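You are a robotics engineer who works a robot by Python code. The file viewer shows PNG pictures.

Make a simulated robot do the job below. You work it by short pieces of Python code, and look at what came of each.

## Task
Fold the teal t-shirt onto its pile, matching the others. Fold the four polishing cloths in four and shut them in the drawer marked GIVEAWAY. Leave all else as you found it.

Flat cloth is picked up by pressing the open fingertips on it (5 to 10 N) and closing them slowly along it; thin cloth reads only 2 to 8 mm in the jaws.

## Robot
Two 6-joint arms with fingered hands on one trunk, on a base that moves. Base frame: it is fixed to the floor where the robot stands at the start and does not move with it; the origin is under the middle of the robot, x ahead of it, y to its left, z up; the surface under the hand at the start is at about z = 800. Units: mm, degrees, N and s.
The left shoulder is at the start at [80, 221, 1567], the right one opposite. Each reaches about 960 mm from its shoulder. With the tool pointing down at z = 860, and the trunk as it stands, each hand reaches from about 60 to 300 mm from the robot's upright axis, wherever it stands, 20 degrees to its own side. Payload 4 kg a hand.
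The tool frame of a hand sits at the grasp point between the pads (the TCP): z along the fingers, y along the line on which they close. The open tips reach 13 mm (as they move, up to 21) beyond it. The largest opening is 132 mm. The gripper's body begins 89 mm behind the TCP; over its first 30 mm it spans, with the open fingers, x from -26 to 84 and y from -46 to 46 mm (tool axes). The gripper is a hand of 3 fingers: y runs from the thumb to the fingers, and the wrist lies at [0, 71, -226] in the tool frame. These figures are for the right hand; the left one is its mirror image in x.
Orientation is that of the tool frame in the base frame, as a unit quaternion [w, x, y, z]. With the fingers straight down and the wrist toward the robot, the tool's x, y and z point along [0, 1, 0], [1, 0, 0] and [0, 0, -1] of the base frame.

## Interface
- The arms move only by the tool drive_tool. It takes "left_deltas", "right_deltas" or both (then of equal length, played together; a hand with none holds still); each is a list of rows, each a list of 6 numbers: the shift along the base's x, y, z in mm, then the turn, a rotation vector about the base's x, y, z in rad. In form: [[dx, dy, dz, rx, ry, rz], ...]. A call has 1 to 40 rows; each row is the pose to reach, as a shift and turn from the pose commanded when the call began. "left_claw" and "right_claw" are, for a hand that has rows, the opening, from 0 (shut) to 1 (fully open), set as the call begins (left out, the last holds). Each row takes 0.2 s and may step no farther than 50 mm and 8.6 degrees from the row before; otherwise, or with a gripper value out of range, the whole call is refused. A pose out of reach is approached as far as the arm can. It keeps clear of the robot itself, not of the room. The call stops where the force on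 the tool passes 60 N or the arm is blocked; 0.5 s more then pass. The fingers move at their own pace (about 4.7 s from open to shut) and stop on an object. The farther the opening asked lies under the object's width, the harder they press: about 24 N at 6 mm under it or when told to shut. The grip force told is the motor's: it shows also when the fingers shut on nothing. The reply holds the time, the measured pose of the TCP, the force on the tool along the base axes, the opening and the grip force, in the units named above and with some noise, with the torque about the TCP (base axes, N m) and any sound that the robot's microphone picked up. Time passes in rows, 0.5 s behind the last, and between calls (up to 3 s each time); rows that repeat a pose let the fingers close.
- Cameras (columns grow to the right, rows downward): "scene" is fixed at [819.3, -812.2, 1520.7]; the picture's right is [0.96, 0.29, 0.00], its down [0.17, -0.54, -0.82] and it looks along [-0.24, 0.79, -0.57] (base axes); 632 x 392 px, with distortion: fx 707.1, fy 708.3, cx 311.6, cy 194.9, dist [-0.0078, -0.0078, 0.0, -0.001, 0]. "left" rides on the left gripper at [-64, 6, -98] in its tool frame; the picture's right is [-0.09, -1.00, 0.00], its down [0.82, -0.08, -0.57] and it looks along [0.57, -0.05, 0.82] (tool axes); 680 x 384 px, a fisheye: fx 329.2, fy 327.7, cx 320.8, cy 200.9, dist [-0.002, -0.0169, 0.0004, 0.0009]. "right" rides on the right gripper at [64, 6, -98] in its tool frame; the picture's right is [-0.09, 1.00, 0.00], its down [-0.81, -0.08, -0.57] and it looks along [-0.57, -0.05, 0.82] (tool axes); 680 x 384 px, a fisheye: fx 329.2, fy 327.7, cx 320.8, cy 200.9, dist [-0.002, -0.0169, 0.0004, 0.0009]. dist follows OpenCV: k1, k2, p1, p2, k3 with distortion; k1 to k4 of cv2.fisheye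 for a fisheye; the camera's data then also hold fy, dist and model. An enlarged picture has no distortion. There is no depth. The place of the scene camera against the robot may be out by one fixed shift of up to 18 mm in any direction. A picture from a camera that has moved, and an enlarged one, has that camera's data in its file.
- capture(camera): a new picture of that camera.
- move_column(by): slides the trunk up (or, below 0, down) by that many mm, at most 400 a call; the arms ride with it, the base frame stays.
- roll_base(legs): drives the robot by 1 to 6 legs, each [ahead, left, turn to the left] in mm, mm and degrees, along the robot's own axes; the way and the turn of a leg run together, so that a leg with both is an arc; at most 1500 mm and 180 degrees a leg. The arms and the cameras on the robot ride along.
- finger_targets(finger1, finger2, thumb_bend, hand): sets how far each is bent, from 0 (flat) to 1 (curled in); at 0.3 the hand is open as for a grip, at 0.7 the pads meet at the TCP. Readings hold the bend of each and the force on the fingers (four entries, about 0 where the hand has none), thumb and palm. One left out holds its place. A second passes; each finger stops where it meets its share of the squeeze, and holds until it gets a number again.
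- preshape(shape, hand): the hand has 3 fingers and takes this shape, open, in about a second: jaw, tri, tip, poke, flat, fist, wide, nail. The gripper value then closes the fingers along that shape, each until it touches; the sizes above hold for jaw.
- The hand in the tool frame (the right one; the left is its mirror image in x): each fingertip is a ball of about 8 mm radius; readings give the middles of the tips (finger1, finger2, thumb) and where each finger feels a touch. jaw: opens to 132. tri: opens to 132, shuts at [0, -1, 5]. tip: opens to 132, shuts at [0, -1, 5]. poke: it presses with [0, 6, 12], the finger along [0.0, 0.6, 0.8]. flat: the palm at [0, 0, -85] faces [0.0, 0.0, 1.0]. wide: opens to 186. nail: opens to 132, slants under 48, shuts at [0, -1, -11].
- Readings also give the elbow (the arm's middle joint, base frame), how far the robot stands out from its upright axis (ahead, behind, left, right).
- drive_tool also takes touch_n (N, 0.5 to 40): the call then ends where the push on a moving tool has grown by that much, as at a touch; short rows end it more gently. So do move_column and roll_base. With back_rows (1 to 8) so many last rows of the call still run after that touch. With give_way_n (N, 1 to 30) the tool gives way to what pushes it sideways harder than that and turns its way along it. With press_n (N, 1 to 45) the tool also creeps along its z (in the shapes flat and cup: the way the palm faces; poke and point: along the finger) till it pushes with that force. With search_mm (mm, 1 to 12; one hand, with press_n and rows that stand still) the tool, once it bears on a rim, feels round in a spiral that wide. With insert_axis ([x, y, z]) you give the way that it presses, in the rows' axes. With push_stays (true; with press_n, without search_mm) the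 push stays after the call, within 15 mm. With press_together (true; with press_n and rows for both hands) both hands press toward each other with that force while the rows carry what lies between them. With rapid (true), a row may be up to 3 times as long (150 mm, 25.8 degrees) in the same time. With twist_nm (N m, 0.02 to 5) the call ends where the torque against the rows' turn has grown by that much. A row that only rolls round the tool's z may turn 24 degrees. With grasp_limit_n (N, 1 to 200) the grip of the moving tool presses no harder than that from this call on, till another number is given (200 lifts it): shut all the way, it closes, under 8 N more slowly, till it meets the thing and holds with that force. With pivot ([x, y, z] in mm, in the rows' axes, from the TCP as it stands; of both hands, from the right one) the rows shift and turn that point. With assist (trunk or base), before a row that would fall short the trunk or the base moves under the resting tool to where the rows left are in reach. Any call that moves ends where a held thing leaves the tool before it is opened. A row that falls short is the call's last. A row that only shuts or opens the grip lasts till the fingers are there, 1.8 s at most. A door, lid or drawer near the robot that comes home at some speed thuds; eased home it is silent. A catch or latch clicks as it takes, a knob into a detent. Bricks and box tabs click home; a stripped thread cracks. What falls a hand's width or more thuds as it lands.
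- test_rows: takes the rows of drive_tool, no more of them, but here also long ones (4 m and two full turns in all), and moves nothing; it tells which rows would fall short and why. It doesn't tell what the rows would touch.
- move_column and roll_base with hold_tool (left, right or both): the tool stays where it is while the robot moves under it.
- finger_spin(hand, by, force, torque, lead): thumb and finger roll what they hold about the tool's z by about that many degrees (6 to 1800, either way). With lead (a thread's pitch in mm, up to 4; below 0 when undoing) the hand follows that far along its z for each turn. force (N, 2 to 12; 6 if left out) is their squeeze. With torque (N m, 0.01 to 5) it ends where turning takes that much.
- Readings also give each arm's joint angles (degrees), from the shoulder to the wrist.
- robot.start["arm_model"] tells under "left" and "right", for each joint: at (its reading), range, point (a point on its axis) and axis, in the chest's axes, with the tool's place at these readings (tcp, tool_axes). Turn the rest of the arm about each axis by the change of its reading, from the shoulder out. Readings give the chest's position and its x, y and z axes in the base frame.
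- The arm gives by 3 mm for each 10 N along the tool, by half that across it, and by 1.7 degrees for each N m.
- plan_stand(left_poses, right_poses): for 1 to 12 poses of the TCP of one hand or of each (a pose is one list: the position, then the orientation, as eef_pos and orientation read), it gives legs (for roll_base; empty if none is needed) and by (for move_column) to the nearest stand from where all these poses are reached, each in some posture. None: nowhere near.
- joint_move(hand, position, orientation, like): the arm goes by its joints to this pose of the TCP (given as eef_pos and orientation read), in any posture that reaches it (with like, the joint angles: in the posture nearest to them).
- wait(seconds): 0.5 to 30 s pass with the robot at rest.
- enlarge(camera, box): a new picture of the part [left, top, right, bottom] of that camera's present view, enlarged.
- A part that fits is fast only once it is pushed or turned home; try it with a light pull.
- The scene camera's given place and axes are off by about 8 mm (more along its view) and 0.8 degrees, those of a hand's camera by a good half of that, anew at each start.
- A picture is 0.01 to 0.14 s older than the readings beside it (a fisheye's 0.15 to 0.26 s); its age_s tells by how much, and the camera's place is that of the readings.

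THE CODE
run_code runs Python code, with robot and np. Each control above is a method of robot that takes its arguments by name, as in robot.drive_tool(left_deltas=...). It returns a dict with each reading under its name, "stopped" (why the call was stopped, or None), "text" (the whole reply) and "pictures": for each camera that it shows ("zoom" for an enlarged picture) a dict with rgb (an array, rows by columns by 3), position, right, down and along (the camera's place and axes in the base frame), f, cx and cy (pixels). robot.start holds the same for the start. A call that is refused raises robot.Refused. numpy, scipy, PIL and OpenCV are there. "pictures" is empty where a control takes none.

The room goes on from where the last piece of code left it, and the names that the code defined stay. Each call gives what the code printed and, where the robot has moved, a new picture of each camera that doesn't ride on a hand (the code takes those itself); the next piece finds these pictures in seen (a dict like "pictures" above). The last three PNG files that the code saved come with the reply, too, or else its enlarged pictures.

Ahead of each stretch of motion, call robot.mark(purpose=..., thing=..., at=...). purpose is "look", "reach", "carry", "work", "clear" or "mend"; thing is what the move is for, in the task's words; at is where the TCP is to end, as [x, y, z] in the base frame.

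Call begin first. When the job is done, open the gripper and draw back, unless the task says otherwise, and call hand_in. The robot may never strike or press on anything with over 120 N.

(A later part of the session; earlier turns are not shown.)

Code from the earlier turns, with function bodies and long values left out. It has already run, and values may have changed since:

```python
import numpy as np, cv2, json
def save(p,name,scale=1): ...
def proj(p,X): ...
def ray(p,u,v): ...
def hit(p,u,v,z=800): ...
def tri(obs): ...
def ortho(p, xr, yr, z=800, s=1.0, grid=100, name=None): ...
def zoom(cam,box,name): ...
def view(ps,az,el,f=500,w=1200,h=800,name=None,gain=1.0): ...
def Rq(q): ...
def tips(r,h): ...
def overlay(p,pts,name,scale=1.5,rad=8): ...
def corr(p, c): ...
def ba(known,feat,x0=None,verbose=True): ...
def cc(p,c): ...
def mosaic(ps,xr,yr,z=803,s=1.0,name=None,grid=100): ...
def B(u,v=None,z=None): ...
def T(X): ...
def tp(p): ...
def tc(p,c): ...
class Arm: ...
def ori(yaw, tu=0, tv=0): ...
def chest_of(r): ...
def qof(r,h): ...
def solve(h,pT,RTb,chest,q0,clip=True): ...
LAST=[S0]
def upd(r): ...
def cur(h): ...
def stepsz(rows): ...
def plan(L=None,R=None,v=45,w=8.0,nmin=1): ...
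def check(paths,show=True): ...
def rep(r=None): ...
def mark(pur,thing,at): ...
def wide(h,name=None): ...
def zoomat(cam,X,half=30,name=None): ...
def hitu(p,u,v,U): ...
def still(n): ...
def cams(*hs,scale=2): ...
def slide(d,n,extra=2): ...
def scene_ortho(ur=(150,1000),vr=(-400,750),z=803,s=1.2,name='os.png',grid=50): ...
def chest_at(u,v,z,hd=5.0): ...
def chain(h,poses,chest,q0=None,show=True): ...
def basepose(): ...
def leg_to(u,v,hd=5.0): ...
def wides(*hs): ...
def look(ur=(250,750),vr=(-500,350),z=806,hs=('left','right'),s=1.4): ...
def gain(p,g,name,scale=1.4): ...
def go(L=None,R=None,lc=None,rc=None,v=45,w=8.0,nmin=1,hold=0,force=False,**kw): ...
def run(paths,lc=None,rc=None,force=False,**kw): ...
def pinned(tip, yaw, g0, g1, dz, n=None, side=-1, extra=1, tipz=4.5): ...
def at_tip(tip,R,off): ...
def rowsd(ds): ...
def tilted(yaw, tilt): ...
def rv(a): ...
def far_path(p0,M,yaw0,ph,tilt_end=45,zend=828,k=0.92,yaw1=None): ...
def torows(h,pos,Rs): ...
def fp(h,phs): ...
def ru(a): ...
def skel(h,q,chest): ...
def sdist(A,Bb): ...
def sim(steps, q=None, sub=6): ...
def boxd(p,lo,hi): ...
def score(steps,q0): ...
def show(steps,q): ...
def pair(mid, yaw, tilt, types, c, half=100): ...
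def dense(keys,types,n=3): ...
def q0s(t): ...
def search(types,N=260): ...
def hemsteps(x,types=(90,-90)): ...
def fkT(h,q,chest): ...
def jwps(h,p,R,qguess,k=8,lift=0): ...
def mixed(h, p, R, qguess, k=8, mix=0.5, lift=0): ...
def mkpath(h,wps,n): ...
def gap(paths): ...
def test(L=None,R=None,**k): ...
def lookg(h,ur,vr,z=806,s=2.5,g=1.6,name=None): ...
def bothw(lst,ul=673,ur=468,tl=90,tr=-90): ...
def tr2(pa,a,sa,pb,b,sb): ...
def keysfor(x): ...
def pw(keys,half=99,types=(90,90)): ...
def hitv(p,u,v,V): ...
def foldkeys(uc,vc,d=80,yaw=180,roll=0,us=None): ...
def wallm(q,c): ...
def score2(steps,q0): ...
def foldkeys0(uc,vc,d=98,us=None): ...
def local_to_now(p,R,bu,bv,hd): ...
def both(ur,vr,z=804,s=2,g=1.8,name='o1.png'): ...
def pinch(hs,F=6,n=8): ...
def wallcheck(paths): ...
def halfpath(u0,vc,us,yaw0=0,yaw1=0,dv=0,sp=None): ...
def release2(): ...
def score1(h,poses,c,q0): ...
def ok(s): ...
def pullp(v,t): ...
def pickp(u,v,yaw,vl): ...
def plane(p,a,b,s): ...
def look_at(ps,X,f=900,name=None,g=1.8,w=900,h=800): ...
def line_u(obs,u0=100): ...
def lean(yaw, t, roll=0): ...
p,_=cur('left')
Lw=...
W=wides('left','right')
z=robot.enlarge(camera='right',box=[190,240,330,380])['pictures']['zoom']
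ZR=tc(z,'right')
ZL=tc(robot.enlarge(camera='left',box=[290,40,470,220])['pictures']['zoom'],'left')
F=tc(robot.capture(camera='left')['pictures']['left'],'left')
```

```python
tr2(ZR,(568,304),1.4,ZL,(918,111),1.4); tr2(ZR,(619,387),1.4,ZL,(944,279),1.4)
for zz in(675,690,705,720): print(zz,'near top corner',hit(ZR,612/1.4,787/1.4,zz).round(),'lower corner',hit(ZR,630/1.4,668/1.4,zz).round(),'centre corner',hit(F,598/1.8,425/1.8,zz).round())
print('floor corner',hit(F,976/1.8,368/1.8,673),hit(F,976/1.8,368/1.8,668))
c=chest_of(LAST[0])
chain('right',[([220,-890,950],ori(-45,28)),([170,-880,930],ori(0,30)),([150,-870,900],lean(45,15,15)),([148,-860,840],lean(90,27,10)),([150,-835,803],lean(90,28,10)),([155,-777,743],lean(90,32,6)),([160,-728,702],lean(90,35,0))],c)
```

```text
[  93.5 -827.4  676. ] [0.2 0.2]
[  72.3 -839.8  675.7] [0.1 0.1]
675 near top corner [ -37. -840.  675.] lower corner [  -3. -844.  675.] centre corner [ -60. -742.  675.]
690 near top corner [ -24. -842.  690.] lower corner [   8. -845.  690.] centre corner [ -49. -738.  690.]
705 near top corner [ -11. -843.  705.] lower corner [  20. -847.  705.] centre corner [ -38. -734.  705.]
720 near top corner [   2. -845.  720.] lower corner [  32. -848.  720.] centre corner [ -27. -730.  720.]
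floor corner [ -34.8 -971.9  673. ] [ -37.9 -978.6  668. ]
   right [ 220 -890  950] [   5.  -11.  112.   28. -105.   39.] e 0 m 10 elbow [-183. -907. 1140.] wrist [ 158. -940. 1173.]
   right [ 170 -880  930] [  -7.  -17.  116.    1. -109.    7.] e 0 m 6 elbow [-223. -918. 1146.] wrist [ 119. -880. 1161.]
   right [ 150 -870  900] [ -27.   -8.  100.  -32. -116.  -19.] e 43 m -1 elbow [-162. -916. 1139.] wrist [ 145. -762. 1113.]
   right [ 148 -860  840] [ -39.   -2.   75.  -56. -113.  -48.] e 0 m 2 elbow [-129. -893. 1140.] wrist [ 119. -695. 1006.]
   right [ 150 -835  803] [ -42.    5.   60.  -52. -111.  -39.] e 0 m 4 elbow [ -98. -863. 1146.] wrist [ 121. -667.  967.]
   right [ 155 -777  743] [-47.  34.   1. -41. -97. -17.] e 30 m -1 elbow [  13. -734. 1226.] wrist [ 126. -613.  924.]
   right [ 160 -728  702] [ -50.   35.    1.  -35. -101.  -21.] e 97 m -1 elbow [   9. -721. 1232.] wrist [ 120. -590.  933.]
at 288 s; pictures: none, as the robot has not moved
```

```python
def rl(t,roll,yaw=-180): return ru(roll)@rv(t)@ori(yaw)
BP=[([240,-830,948],rl(24,0,-115)),([190,-875,935],rl(25,8,-150)),([175,-885,880],rl(27,14)),([190,-885,825],rl(27,14)),([192,-885,800],rl(28,13)),([178,-885,775],rl(30,11)),([160,-885,745],rl(32,8)),([135,-885,718],rl(34,4)),([115,-885,702],rl(35,1)),([95,-885,735],rl(22,0))]
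for bu,bv in[(-228,-688),(-228,-620),(-228,-560),(-260,-560)]:
    print(bu,bv); chain('right',BP,chest_at(bu,bv,1515))
```

```text
-228 -688
   right [ 240 -830  948] [ -3. -17. 112.  40. -58. 100.] e 0 m 35 elbow [-223. -913. 1145.] wrist [ 121. -894. 1142.]
   right [ 190 -875  935] [  8. -29. 115.  54. -37. 112.] e 0 m 32 elbow [-297. -889. 1167.] wrist [  39. -935. 1107.]
   right [ 175 -885  880] [  6. -30. 105.  57. -13. 134.] e 0 m 36 elbow [-308. -892. 1172.] wrist [   9. -926. 1044.]
   right [ 190 -885  825] [  6. -25.  91.  93. -11.  98.] e 0 m 41 elbow [-274. -897. 1158.] wrist [  25. -926.  989.]
   right [ 192 -885  800] [  4. -23.  85. 123. -11.  67.] e 0 m 41 elbow [-261. -901. 1154.] wrist [  24. -922.  962.]
   right [ 178 -885  775] [  2. -22.  78. 156. -15.  32.] e 0 m 8 elbow [-259. -904. 1154.] wrist [   4. -916.  932.]
   right [ 160 -885  745] [ -1. -21.  70. 165. -24.  12.] e 37 m -1 elbow [-251. -910. 1151.] wrist [ -20. -907.  897.]
   right [ 135 -885  718] [ -7. -20.  59. 165. -35.  -2.] e 90 m -1 elbow [-242. -920. 1149.] wrist [ -53. -897.  862.]
   right [ 115 -885  702] [-16. -18.  50. 165. -45. -11.] e 142 m -1 elbow [-230. -932. 1147.] wrist [ -88. -891.  836.]
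   right [  95 -885  735] [ -14.  -28.   78. -131.  -16.  -41.] e 0 m 33 elbow [-288. -943. 1165.] wrist [ -55. -885.  918.]
-228 -620
   right [ 240 -830  948] [ 11. -16. 112.  47. -68.  89.] e 0 m 35 elbow [-217. -828. 1144.] wrist [ 121. -894. 1142.]
   right [ 190 -875  935] [ 26. -25. 113.  62. -54. 100.] e 0 m 34 elbow [-266. -785. 1160.] wrist [  39. -935. 1107.]
   right [ 175 -885  880] [ 28. -27. 103.  71. -33. 113.] e 0 m 39 elbow [-276. -776. 1165.] wrist [  10. -926. 1044.]
   right [ 190 -885  825] [ 26. -22.  90.  84. -29.  99.] e 0 m 44 elbow [-248. -795. 1153.] wrist [  25. -926.  989.]
   right [ 192 -885  800] [ 25. -20.  83.  95. -28.  87.] e 0 m 46 elbow [-238. -801. 1150.] wrist [  24. -922.  962.]
   right [ 178 -885  775] [ 26. -20.  77. 109. -30.  69.] e 0 m 46 elbow [-236. -801. 1150.] wrist [   4. -916.  932.]
   right [ 160 -885  745] [ 26. -19.  68. 124. -34.  50.] e 0 m 40 elbow [-230. -802. 1148.] wrist [ -20. -906.  897.]
   right [ 135 -885  718] [ 28. -18.  59. 134. -40.  34.] e 0 m 30 elbow [-224. -802. 1147.] wrist [ -50. -895.  865.]
   right [ 115 -885  702] [ 31. -17.  53. 136. -46.  26.] e 0 m 28 elbow [-218. -802. 1146.] wrist [ -72. -888.  846.]
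   right [  95 -885  735] [ 25. -27.  77. 111. -23.  55.] e 0 m 39 elbow [-275. -785. 1163.] wrist [ -55. -885.  918.]
-228 -560
   right [ 240 -830  948] [ 23. -13. 109.  51. -77.  81.] e 0 m 38 elbow [-197. -762. 1141.] wrist [ 121. -894. 1142.]
   right [ 190 -875  935] [ 39. -21. 109.  64. -66.  95.] e 0 m 38 elbow [-227. -721. 1151.] wrist [  39. -935. 1107.]
   right [ 175 -885  880] [ 42. -23. 100.  71. -47. 109.] e 0 m 43 elbow [-233. -708. 1154.] wrist [   9. -926. 1044.]
   right [ 190 -885  825] [ 39. -18.  87.  79. -42.  98.] e 0 m 48 elbow [-212. -732. 1146.] wrist [  25. -926.  989.]
   right [ 192 -885  800] [ 39. -16.  80.  86. -40.  89.] e 0 m 50 elbow [-204. -739. 1144.] wrist [  24. -922.  962.]
   right [ 178 -885  775] [ 41. -16.  74.  95. -42.  76.] e 0 m 50 elbow [-201. -738. 1144.] wrist [   4. -916.  932.]
   right [ 160 -885  745] [ 44. -15.  65. 105. -45.  60.] e 0 m 51 elbow [-195. -741. 1143.] wrist [ -20. -906.  897.]
   right [ 135 -885  718] [ 48. -14.  56. 110. -51.  46.] e 0 m 52 elbow [-186. -743. 1142.] wrist [ -50. -895.  865.]
   right [ 115 -885  702] [ 54. -13.  50. 111. -56.  37.] e 0 m 48 elbow [-178. -745. 1141.] wrist [ -72. -888.  846.]
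   right [  95 -885  735] [ 47. -22.  75.  89. -40.  65.] e 0 m 44 elbow [-225. -702. 1154.] wrist [ -55. -885.  918.]
-260 -560
   right [ 240 -830  948] [ 20.  -9. 105.  50. -76.  83.] e 0 m 39 elbow [-202. -774. 1139.] wrist [ 121. -894. 1142.]
   right [ 190 -875  935] [ 35. -17. 106.  62. -62.  98.] e 0 m 41 elbow [-242. -741. 1145.] wrist [  39. -935. 1107.]
   right [ 175 -885  880] [ 37. -19.  97.  69. -42. 113.] e 0 m 47 elbow [-253. -729. 1148.] wrist [  10. -926. 1044.]
   right [ 190 -885  825] [ 35. -14.  84.  79. -38. 101.] e 0 m 52 elbow [-228. -750. 1142.] wrist [  25. -926.  989.]
   right [ 192 -885  800] [ 34. -12.  77.  87. -36.  90.] e 0 m 54 elbow [-219. -757. 1141.] wrist [  24. -922.  962.]
   right [ 178 -885  775] [ 36. -12.  71.  98. -37.  76.] e 0 m 54 elbow [-219. -756. 1141.] wrist [   4. -916.  932.]
   right [ 160 -885  745] [ 37. -11.  63. 109. -40.  59.] e 0 m 55 elbow [-213. -758. 1140.] wrist [ -20. -906.  897.]
   right [ 135 -885  718] [ 41. -11.  54. 117. -46.  44.] e 0 m 47 elbow [-208. -761. 1140.] wrist [ -50. -895.  865.]
   right [ 115 -885  702] [ 44. -10.  48. 120. -51.  34.] e 0 m 44 elbow [-203. -763. 1139.] wrist [ -72. -888.  846.]
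   right [  95 -885  735] [ 39. -19.  73.  92. -34.  66.] e 0 m 47 elbow [-253. -725. 1149.] wrist [ -55. -885.  918.]
at 288 s; pictures: none, as the robot has not moved
```

```python
mark('carry','blue polishing cloth',[115,-885,702])
r=upd(robot.roll_base(legs=[leg_to(-228,-598,5)])); rep(r)
Rw=[([240,-830,948],rl(24,0,-115),1),([185,-875,935],rl(25,8,-155),2.1),([170,-885,885],rl(27,14),3.0),([182,-885,835],rl(27,14),3.6)]
Lw=[([65,-600,855],ori(65,14),1),([120,-530,910],ori(28,22),2.3),([160,-480,925],ori(0,24),3.6)]
test(Lw,Rw,v=30,w=7)
```

```text
t 290.3 stopped None base [-173.9, -615.9, 4.8] chest [-170.6, -619.4, 1515.6]
  left [  46.9 -626.8  789.7] y ['0.01', '0.99', '-0.14'] z ['0.09', '-0.14', '-0.99'] F [0.1, 0.0, 0.0] gap 28.9 grip 0.0 q [-40. -19.  90.  49. -45. 100.]
  right [ 281.7 -799.3  945.1] y ['0.13', '-0.99', '0.05'] z ['0.41', '0.01', '-0.91'] F [-1.2, -0.3, 0.1] gap 0.0 grip 24.1 q [  8.  -5. 104.  42. -89.  68.]
left n 23 max err 0 min margin 1 q min [ -40.  -20.   91.    6. -114.   21.] max [-19. -13. 113.  48. -47.  99.] end [ -19.  -13.  112.    6. -114.   21.]
right n 23 max err 0 min margin 27 q min [  8. -28.  92.  42. -88.  69.] max [ 34.  -5. 113.  80. -35. 110.] end [ 32. -23.  92.  80. -35. 100.]
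gap 173
right hand would fall short: row 12, 13, 14, 15, 16, 17, 18, 19, 20, 21, 22, 23 (row 12: the arm would meet the robot's body; short by 10.0 mm and 6.0 degrees; another posture of the arm reaches the last pose; with assist the robot looks for a place from which the rows are in reach)
at 291 s; pictures: scene
```

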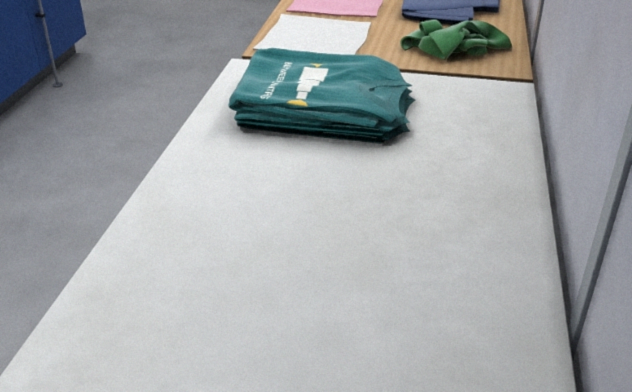

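```python
def tst(L=None,R=None,**k):
    rows,paths=plan(L,R,**k); t=robot.test_rows(**{h+'_deltas':r for h,r in rows.items()})['text']
    return [l for l in t.split('\n') if 'fingertips at' not in l][0][:230]
for l1,l2,l3,v in[(12,8,15,-880),(8,4,10,-875),(15,14,20,-870)]:
    Rw=[([245,-825,948],rl(l1+4,0,-115)),([195,-860,942],rl(l1,5,-150)),([172,v,895],rl(l2,10)),([180,v,835],rl(l3,12))]
    lay=[([190,v,802],rl(24,12)),([178,v,775],rl(28,11)),([160,v,745],rl(32,8)),([135,v,718],rl(34,4)),([115,v,702],rl(35,1)),([95,v,735],rl(22,0))]
    print(l1,l2,l3,v,tst(None,Rw+lay,w=8.4))
    chain('right',Rw+lay,chest_of(LAST[0]))
```

```text
12 8 15 -880 right hand would fall short: row 23, 24 (row 23: the arm would meet the robot's body; short by 3.0 mm and 1.0 degrees; the last pose is in reach with the trunk moved by 50.0 mm; with assist the robot looks for a place from which t
   right [ 245 -825  948] [ 12. -11. 110.  43. -77.  96.] e 0 m 37 elbow [-182. -815. 1140.] wrist [ 154. -889. 1157.]
   right [ 195 -860  942] [ 21. -20. 115.  43. -63. 120.] e 0 m 32 elbow [-233. -790. 1150.] wrist [  88. -913. 1146.]
   right [ 172 -880  895] [ 23. -21. 110.  32. -49. 149.] e 0 m 23 elbow [-243. -782. 1153.] wrist [  71. -917. 1105.]
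   right [ 180 -880  835] [ 26. -21.  96.  51. -37. 129.] e 0 m 43 elbow [-236. -780. 1151.] wrist [  53. -922. 1030.]
   right [ 190 -880  802] [ 27. -20.  86.  80. -30.  99.] e 0 m 46 elbow [-230. -781. 1150.] wrist [  34. -917.  975.]
   right [ 178 -880  775] [ 29. -20.  78. 100. -32.  76.] e 0 m 46 elbow [-227. -779. 1149.] wrist [  10. -912.  938.]
   right [ 160 -880  745] [ 31. -19.  68. 117. -37.  53.] e 0 m 47 elbow [-221. -779. 1148.] wrist [ -20. -901.  897.]
   right [ 135 -880  718] [ 35. -18.  59. 126. -44.  38.] e 0 m 38 elbow [-213. -778. 1147.] wrist [ -50. -890.  865.]
   right [ 115 -880  702] [ 38. -17.  53. 127. -49.  30.] e 0 m 37 elbow [-206. -778. 1146.] wrist [ -72. -883.  846.]
   right [  95 -880  735] [ 32. -26.  77. 103. -28.  59.] e 0 m 40 elbow [-261. -753. 1162.] wrist [ -55. -880.  918.]
8 4 10 -875 right hand would fall short: row 23, 24 (row 23: the arm would meet the robot's body; short by 4.0 mm and 1.0 degrees; the last pose is in reach with the trunk moved by 50.0 mm; with assist the robot looks for a place from which t
   right [ 245 -825  948] [ 12.  -9. 109.  42. -80.  99.] e 0 m 35 elbow [-167. -819. 1139.] wrist [ 169. -889. 1162.]
   right [ 195 -860  942] [ 20. -17. 115.  39. -66. 125.] e 0 m 32 elbow [-220. -797. 1146.] wrist [ 103. -914. 1153.]
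   right [ 172 -875  895] [ 21. -20. 110.  27. -53. 154.] e 0 m 18 elbow [-233. -790. 1150.] wrist [  86. -913. 1112.]
   right [ 180 -875  835] [ 24. -19.  97.  42. -40. 139.] e 0 m 33 elbow [-228. -788. 1149.] wrist [  71. -919. 1040.]
   right [ 190 -875  802] [ 26. -20.  86.  81. -29.  99.] e 0 m 46 elbow [-233. -782. 1150.] wrist [  34. -912.  975.]
   right [ 178 -875  775] [ 28. -20.  78. 101. -31.  76.] e 0 m 46 elbow [-230. -780. 1150.] wrist [  10. -907.  938.]
   right [ 160 -875  745] [ 30. -19.  68. 119. -36.  52.] e 0 m 45 elbow [-224. -780. 1149.] wrist [ -20. -896.  897.]
   right [ 135 -875  718] [ 33. -18.  59. 128. -43.  37.] e 0 m 36 elbow [-216. -779. 1147.] wrist [ -50. -885.  865.]
   right [ 115 -875  702] [ 36. -17.  53. 130. -48.  29.] e 0 m 34 elbow [-209. -779. 1146.] wrist [ -72. -878.  846.]
   right [  95 -875  735] [ 29. -27.  77. 106. -27.  58.] e 0 m 39 elbow [-265. -757. 1163.] wrist [ -55. -875.  918.]
15 14 20 -870 right hand would fall short: row 13, 14, 15, 16, 17, 18, 19, 20, 21, 22, 23 (row 13: the arm would meet the robot's body; short by 13.0 mm and 8.0 degrees; the last pose is in reach with the trunk moved by 50.0 mm; with assist the
   right [ 245 -825  948] [ 13. -13. 110.  45. -74.  92.] e 0 m 37 elbow [-192. -813. 1141.] wrist [ 143. -889. 1152.]
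   right [ 195 -860  942] [ 22. -21. 115.  45. -60. 117.] e 0 m 32 elbow [-242. -786. 1152.] wrist [  77. -913. 1140.]
   right [ 172 -870  895] [ 23. -25. 110.  38. -41. 143.] e 0 m 29 elbow [-263. -775. 1159.] wrist [  49. -905. 1094.]
   right [ 180 -870  835] [ 25. -23.  96.  61. -32. 119.] e 0 m 43 elbow [-250. -775. 1155.] wrist [  36. -909. 1019.]
   right [ 190 -870  802] [ 25. -20.  86.  81. -28.  99.] e 0 m 46 elbow [-235. -783. 1151.] wrist [  34. -907.  975.]
   right [ 178 -870  775] [ 27. -20.  78. 102. -29.  75.] e 0 m 46 elbow [-233. -781. 1150.] wrist [  10. -902.  938.]
   right [ 160 -870  745] [ 28. -19.  69. 122. -35.  51.] e 0 m 42 elbow [-227. -781. 1149.] wrist [ -20. -891.  897.]
   right [ 135 -870  718] [ 30. -18.  59. 131. -42.  35.] e 0 m 33 elbow [-220. -781. 1148.] wrist [ -50. -880.  865.]
   right [ 115 -870  702] [ 33. -18.  53. 133. -47.  27.] e 0 m 31 elbow [-213. -780. 1147.] wrist [ -72. -873.  846.]
   right [  95 -870  735] [ 27. -27.  77. 108. -25.  56.] e 0 m 39 elbow [-270. -761. 1164.] wrist [ -55. -870.  918.]
at 291 s; pictures: scene
```

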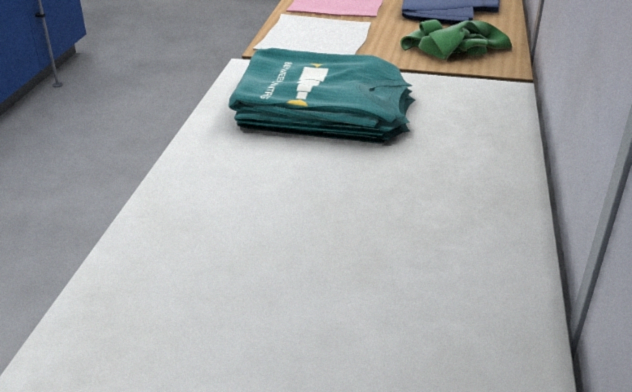

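```python
v=-880
Rw=[([245,-825,948],rl(16,0,-115),1),([195,-860,944],rl(12,5,-150),2.05),([170,v,897],rl(8,10),3.05),([176,v,835],rl(16,13),3.8)]
Lw=[([65,-600,855],ori(65,14),1),([120,-530,905],ori(28,24),2.4),([160,-480,920],ori(0,27),3.8)]
test(Lw,Rw,v=30,w=7)
go(Lw,Rw,v=30,w=7,lc=0.31)
W=wides('left','right'); gain(W['left'],1.8,'wl.png'); gain(W['right'],1.8,'wr.png')
```

```text
left n 21 max err 0 min margin 5 q min [ -40.  -20.   91.    5. -110.   21.] max [-20. -15. 113.  48. -47.  99.] end [ -20.  -15.  112.    5. -110.   21.]
right n 21 max err 0 min margin 26 q min [  8. -22.  96.  33. -88.  70.] max [ 28.  -5. 116.  55. -37. 146.] end [ 28. -21.  96.  55. -37. 126.]
gap 175
every row is in reach
t 295.9 stopped None base [-173.9, -615.9, 4.8] chest [-171.3, -617.5, 1515.6]
  left [ 159.4 -479.1  920.1] y ['0.89', '0.00', '0.45'] z ['0.45', '-0.00', '-0.89'] F [-0.3, -0.6, 1.2] gap 39.3 grip 0.0 q [ -20.  -15.  113.    5. -110.   22.]
  right [ 175.8 -879.2  835.7] y ['-0.96', '0.06', '-0.27'] z ['0.28', '0.21', '-0.94'] F [0.0, -0.9, 0.5] gap 0.0 grip 23.6 q [ 28. -22.  97.  55. -37. 125.]
at 296 s; pictures: scene, wl.png, wr.png
```

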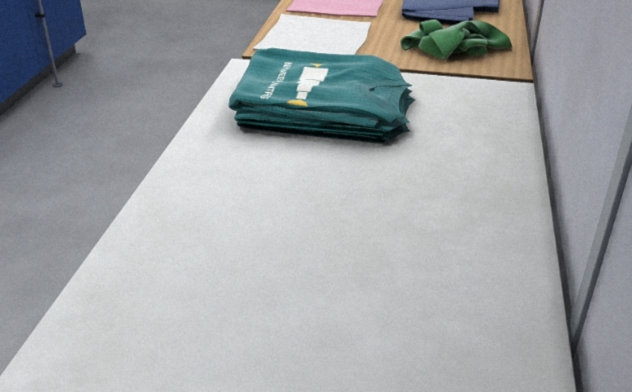

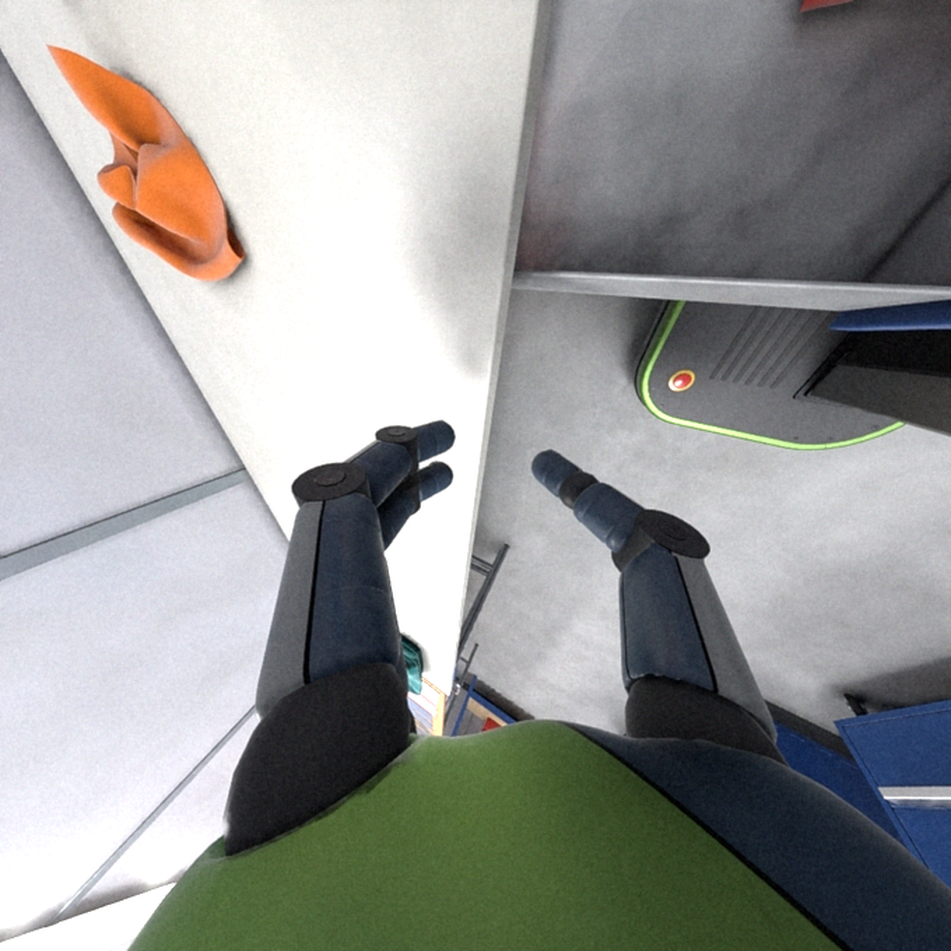

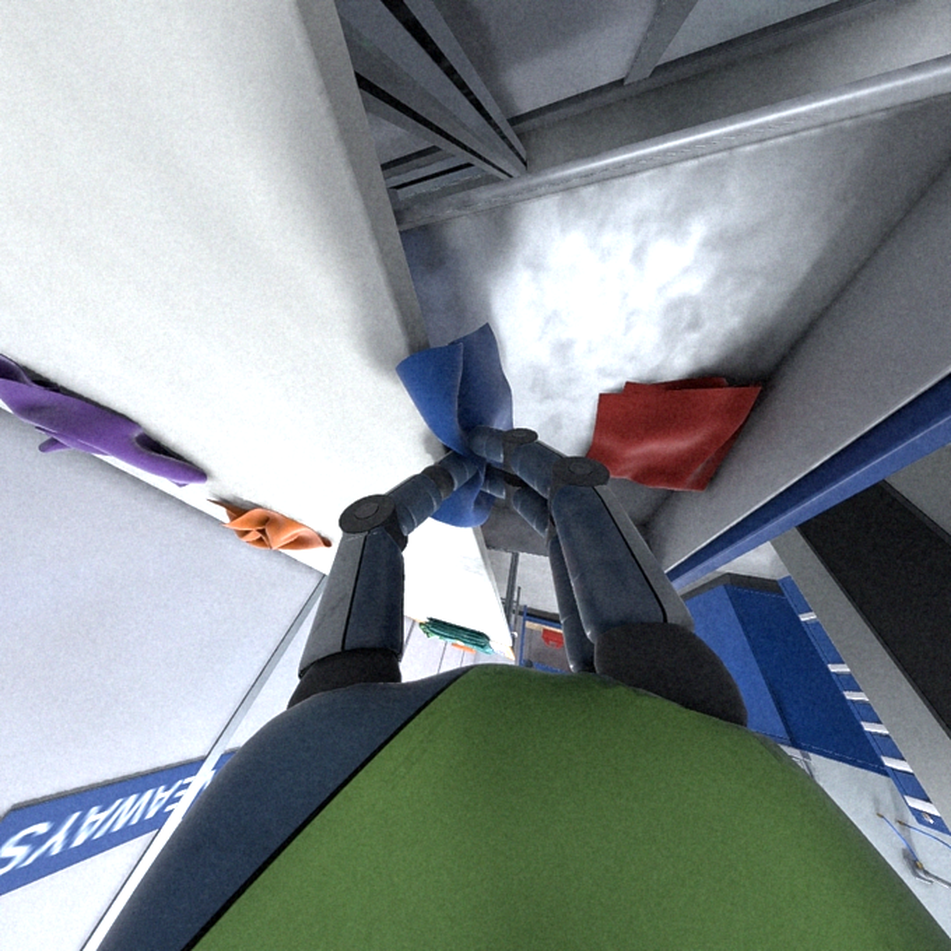

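```python
lay=[([194,v,803],rl(24,12)),([184,v,775],rl(28,11)),([164,v,745],rl(32,8)),([138,v,718],rl(34,4)),([117,v,702],rl(35,1))]
print(tst(None,lay,v=16))
go(None,lay,v=16)
W=wides('right'); gain(W['right'],1.8,'wr.png')
ZR2=tc(robot.enlarge(camera='right',box=[400,100,640,340])['pictures']['zoom'],'right'); gain(ZR2,2.4,'z1.png')
```

```text
every row is in reach
t 299.9 stopped None base [-173.9, -615.9, 4.8] chest [-171.4, -617.5, 1515.6]
  left [ 159.4 -478.9  920.1] y ['0.89', '0.00', '0.45'] z ['0.45', '-0.00', '-0.89'] F [-0.3, -0.4, 1.2] gap 39.3 grip 0.1 q [ -20.  -15.  113.    5. -110.   22.]
  right [ 116.9 -879.3  701.9] y ['-0.82', '0.01', '-0.57'] z ['0.57', '0.02', '-0.82'] F [-0.7, -1.2, 0.2] gap 0.0 grip 24.0 q [ 39. -17.  53. 125. -50.  31.]
at 300 s; pictures: scene, wr.png, z1.png
```

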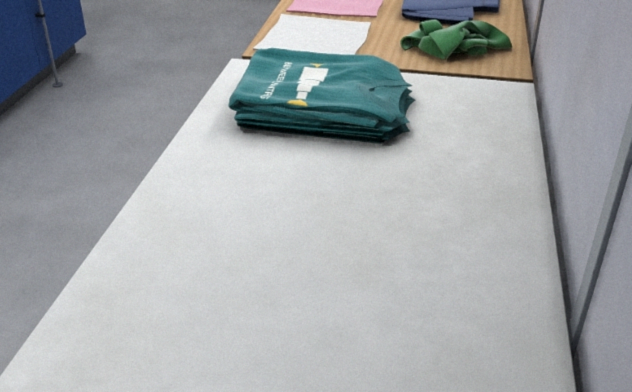

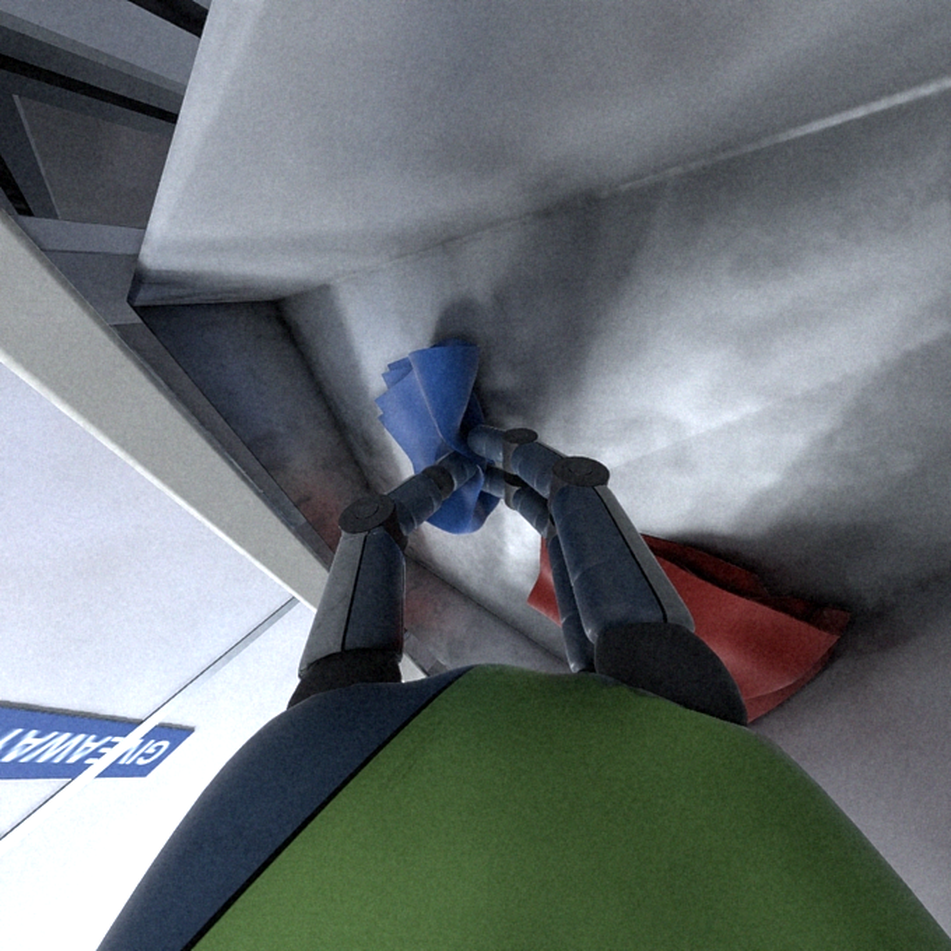

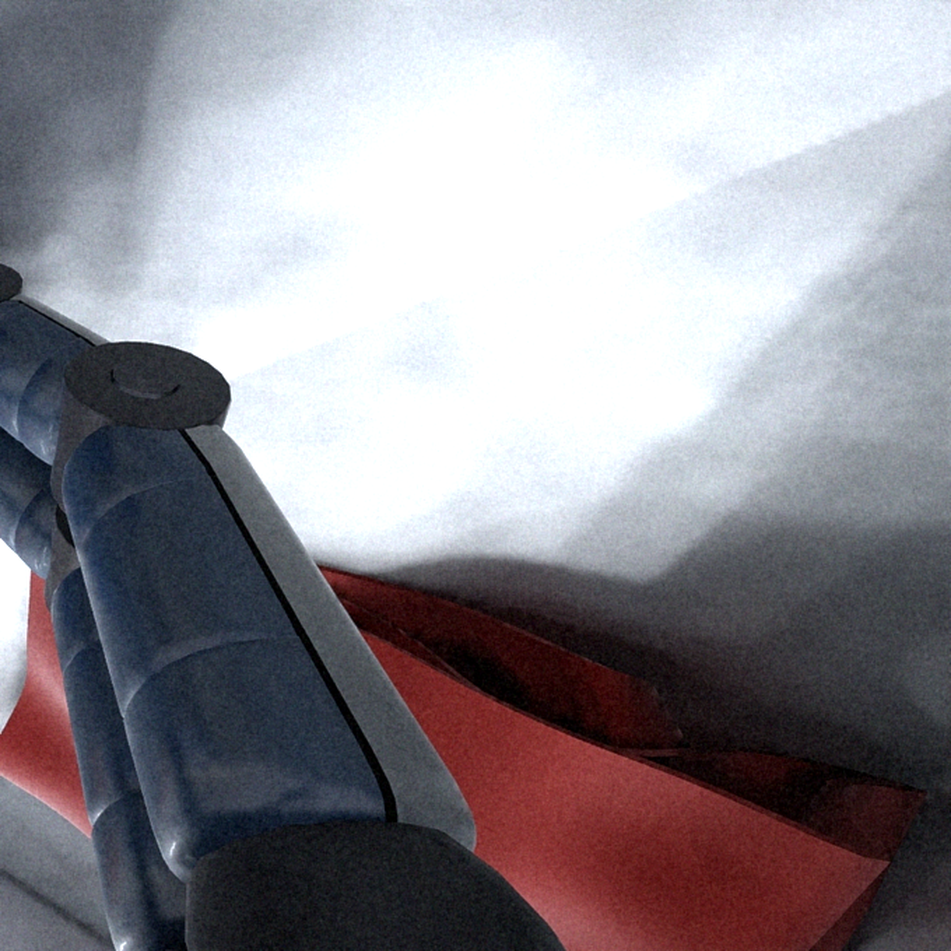

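```python
p,_=cur('right')
mark('clear','blue polishing cloth',[125,-860,800])
Rw=[(p+[-1,0,0],rl(35,1),2),(p+[-6,0,1],rl(32,0),4),(p+[-15,0,8],rl(26,0),5.5),(p+[-18,2,40],rl(15,0,-175),7.4),([125,-860,795],rl(9,0,-160),9.8)]
print(tst(None,Rw,nmin=10))
go(None,Rw,rc=0.22,nmin=10)
W=wides('right'); gain(W['right'],1.8,'wr.png')
lookg('right',(-80,260),(-1000,-660),z=682,s=2.6,g=2.0,name='o1.png')
ZR3=tc(robot.enlarge(camera='right',box=[130,40,350,260])['pictures']['zoom'],'right'); gain(ZR3,2.4,'z1.png')
```

```text
right hand would fall short: row 7, 8, 9, 10 (row 7: the arm would meet the robot's body; short by 21.0 mm and 7.0 degrees; the last pose is in reach with the trunk moved by 50.0 mm; with assist the robot looks for a place from wh
right n 10 max err 0 min margin 37 q min [ 20. -26.  52.  47. -49.  30.] max [ 38. -17.  95. 127. -26. 109.] end [ 20. -25.  95.  47. -38. 109.]
right hand would fall short: row 7, 8, 9, 10 (row 7: the arm would meet the robot's body; short by 21.0 mm and 7.0 degrees; the last pose is in reach with the trunk moved by 50.0 mm; with assist the robot looks for a place from which the rows are in reach)
Traceback (most recent call last):
  File "code142", line 5, in <module>
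    go(None,Rw,rc=0.22,nmin=10)
    ~~^^^^^^^^^^^^^^^^^^^^^^^^^
  File "code34", line 7, in go
    check(paths); print('\n'.join(l for l in t.split('\n') if 'fingertips at' not in l)); raise Exception('not in reach; nothing moved')
                                                                                          ^^^^^^^^^^^^^^^^^^^^^^^^^^^^^^^^^^^^^^^^^^^^^^
Exception: not in reach; nothing moved
at 300 s; pictures: scene
```

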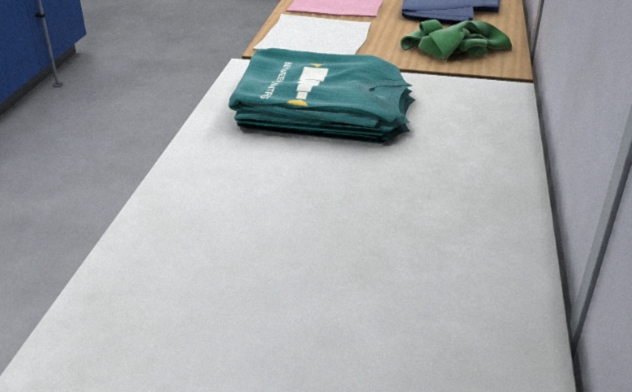

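```python
Rw=[(p+[-1,0,0],rl(34,1),2),(p+[-6,0,1],rl(28,0),4),(p+[-13,0,9],rl(19,0),5.7),(p+[-6,2,42],rl(7,0,-170),7.7),([145,-860,795],rl(2,0,-155),10)]
s=tst(None,Rw,nmin=10); print(s)
if s.startswith('every'):
    go(None,Rw,rc=0.22,nmin=10)
    W=wides('right'); gain(W['right'],1.8,'wr.png')
    lookg('right',(-80,260),(-1000,-660),z=682,s=2.6,g=2.0,name='o1.png')
    ZR3=tc(robot.enlarge(camera='right',box=[160,40,400,280])['pictures']['zoom'],'right'); gain(ZR3,2.4,'z1.png')
```

```text
every row is in reach
t 303.1 stopped None base [-173.9, -615.9, 4.8] chest [-171.0, -617.5, 1515.6]
  left [ 159.6 -478.9  920. ] y ['0.89', '0.00', '0.45'] z ['0.45', '-0.00', '-0.89'] F [-0.4, -0.3, 1.3] gap 39.3 grip 0.2 q [ -20.  -15.  113.    5. -110.   22.]
  right [ 144.6 -860.2  795.2] y ['-0.91', '-0.42', '-0.03'] z ['0.04', '-0.00', '-1.00'] F [-0.6, -1.0, 0.2] gap 29.5 grip 0.0 q [ 17. -20.  94.  37. -47. 118.]
at 303 s; pictures: scene, wr.png, o1.png, z1.png
```

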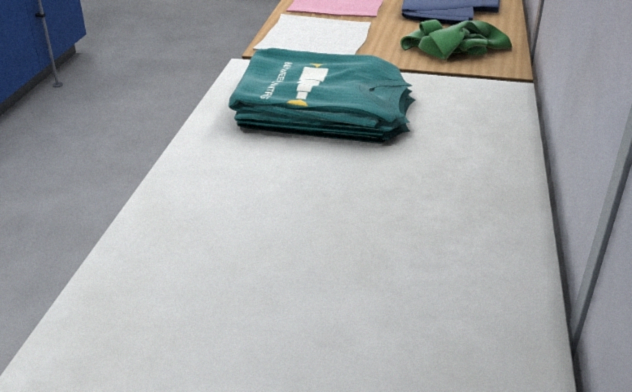

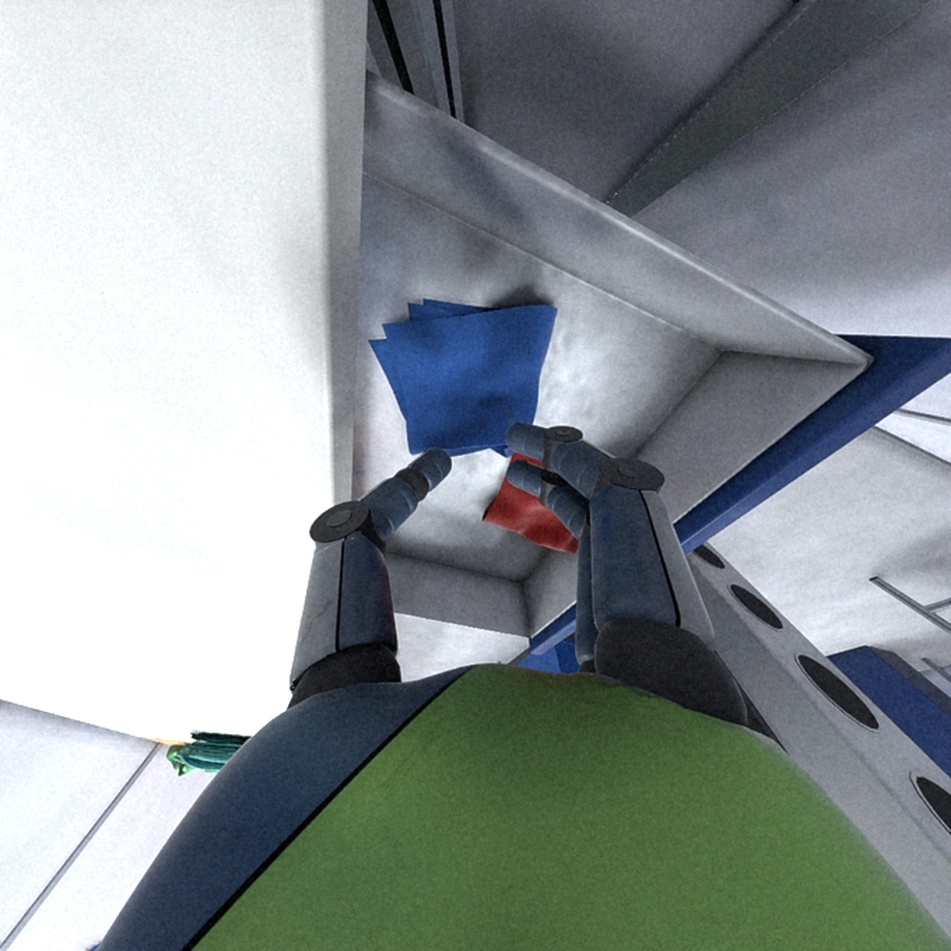

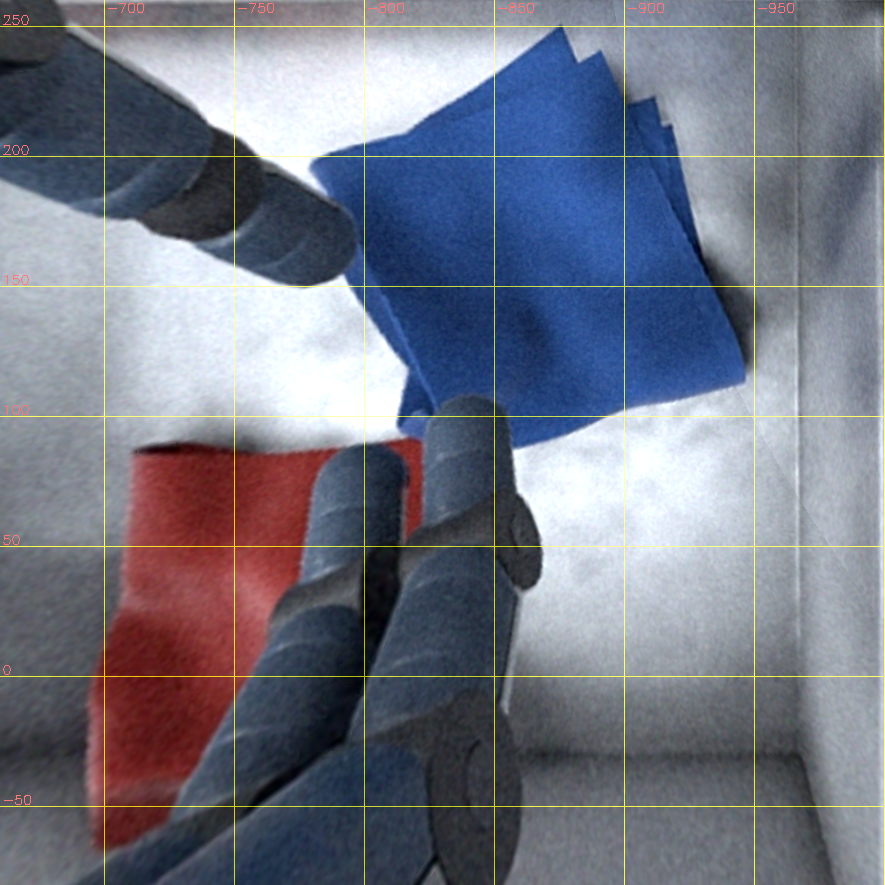

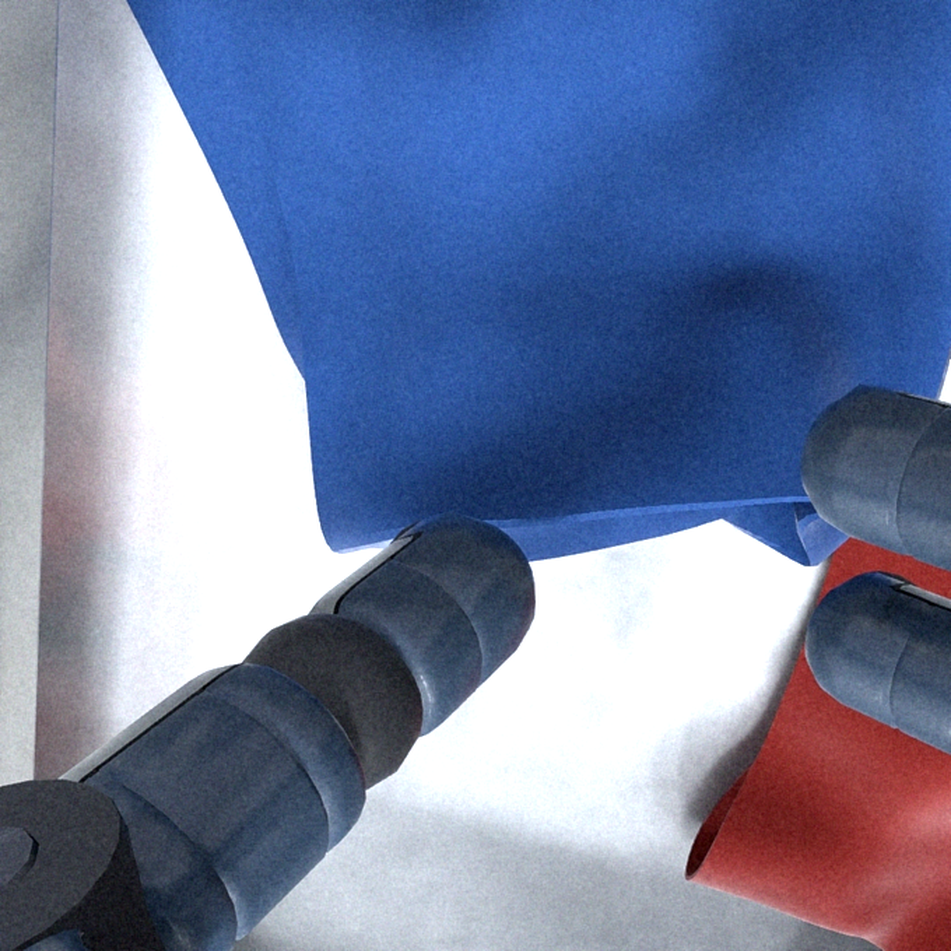

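```python
ZB=tc(robot.enlarge(camera='right',box=[130,0,400,200])['pictures']['zoom'],'right'); gain(ZB,2.8,'z1.png',1.6)
F=tc(robot.capture(camera='right')['pictures']['right'],'right'); gain(F,2.6,'fr.png',2)
print(ZB['position'])
```

```text
[ 162.1 -919.2  897. ]
at 303 s; pictures: z1.png, fr.png
```

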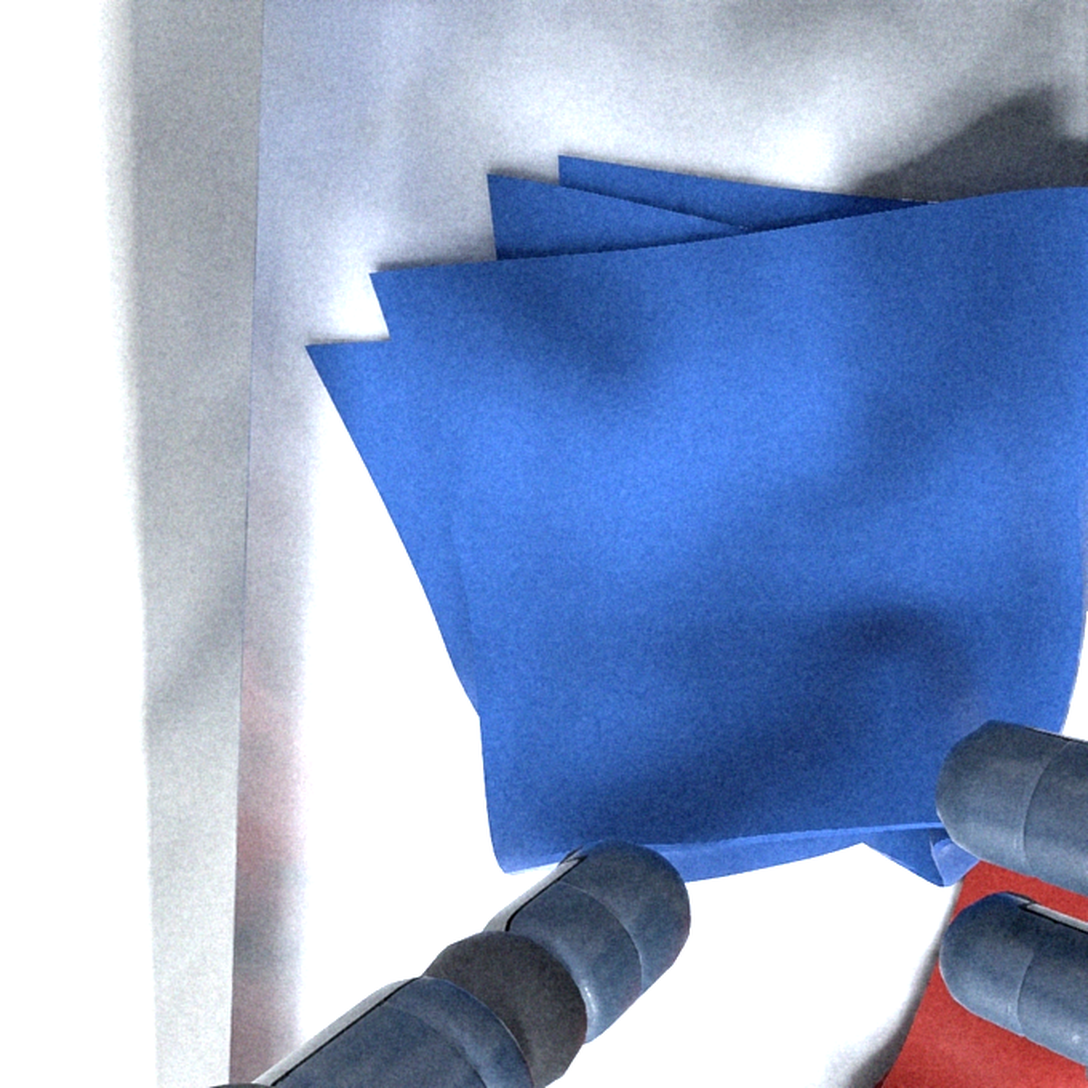

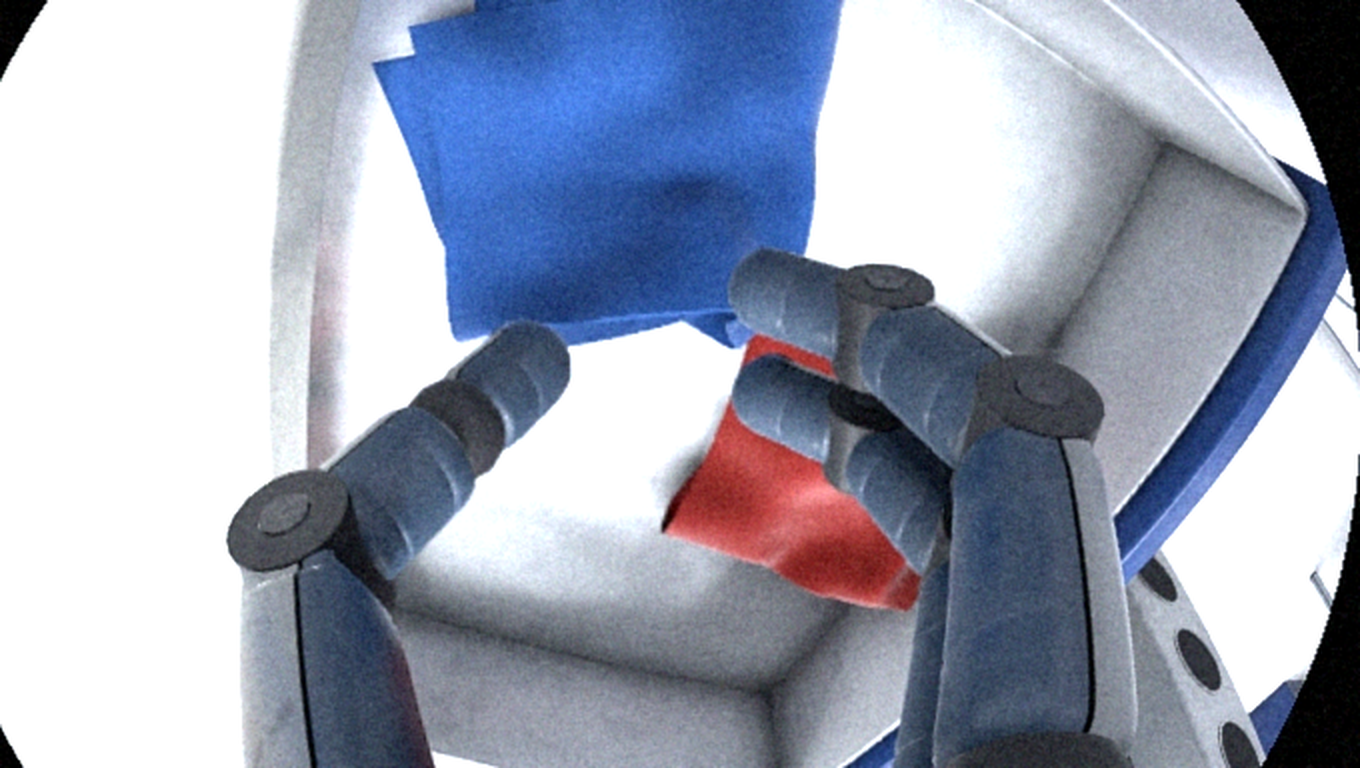

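```python
def longrows(h,wps):
    pos=np.array([w[0] for w in wps],float); Rs=np.array([w[1] for w in wps]); return torows(h,pos,Rs)
def tlong(L,R):
    t=robot.test_rows(left_deltas=longrows('left',L),right_deltas=longrows('right',R))['text']
    return ' | '.join(l[:170] for l in t.split('\n') if 'fingertips at' not in l)
for name,yl in(('mixed',0),('same',-180)):
  for roll in(0,4,8):
    vR=-880; u=200; z=830
    sps=[200,150,130,120,112,106,100,94,88,82,76,70]
    L=[([u,-560,870],ori(yl/3,15)),([u,-600,850],ori(yl*2/3,8))]+[([u,vR+s,z],ru(-roll)@ori(yl)) for s in sps]
    R=[([u,vR,z],ru(roll)@ori(-170))]+[([u,vR,z],ru(roll)@ori(-180))]*(len(L)-1)
    print(name,roll,tlong(L,R))
print(list(enumerate(sps,3)))
```

```text
mixed 0 left hand would fall short: row 6, 7, 8, 9, 10, 11, 12, 13, 14 (row 6: the arm is stretched; short by 10.0 mm and 0.0 degrees; the last pose is in reach with the trunk mo
mixed 4 left hand would fall short: row 7, 8, 9, 10, 11, 12, 13, 14 (row 7: the arm is stretched; short by 3.0 mm and 0.0 degrees; the last pose is in reach with the trunk moved 
mixed 8 left hand would fall short: row 10, 11, 12, 13, 14 (row 10: the arm is stretched; short by 7.0 mm and 0.0 degrees; the last pose is in reach with the trunk moved by -50.0
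same 0 left hand would fall short: row 13, 14 (row 13: the arm would meet the other arm; short by 6.0 mm and 0.0 degrees; another posture of the arm reaches the last pose; with 
same 4 every row is in reach
same 8 every row is in reach
[(3, 200), (4, 150), (5, 130), (6, 120), (7, 112), (8, 106), (9, 100), (10, 94), (11, 88), (12, 82), (13, 76), (14, 70)]
at 303 s; pictures: scene
```

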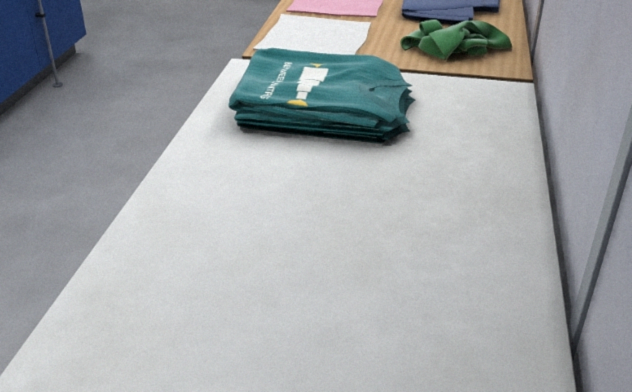

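```python
for roll in(0,3,6,9):
    vR=-830; u=140; z=830
    sps=[200,150,130,120,112,106,100,94,88,82,76,70]
    L=[([u,-560,870],ori(0,20)),([u,-600,850],ori(0,12))]+[([u,vR+s,z],ru(-roll)@ori(0,6)) for s in sps]
    R=[([u+20,vR,z],ru(roll)@ori(-160,6))]+[([u,vR,z],ru(roll)@ori(-180,6))]*(len(L)-1)
    print('mixed',roll,tlong(L,R))
```

```text
mixed 0 every row is in reach
mixed 3 every row is in reach
mixed 6 every row is in reach
mixed 9 every row is in reach
at 303 s; pictures: scene
```

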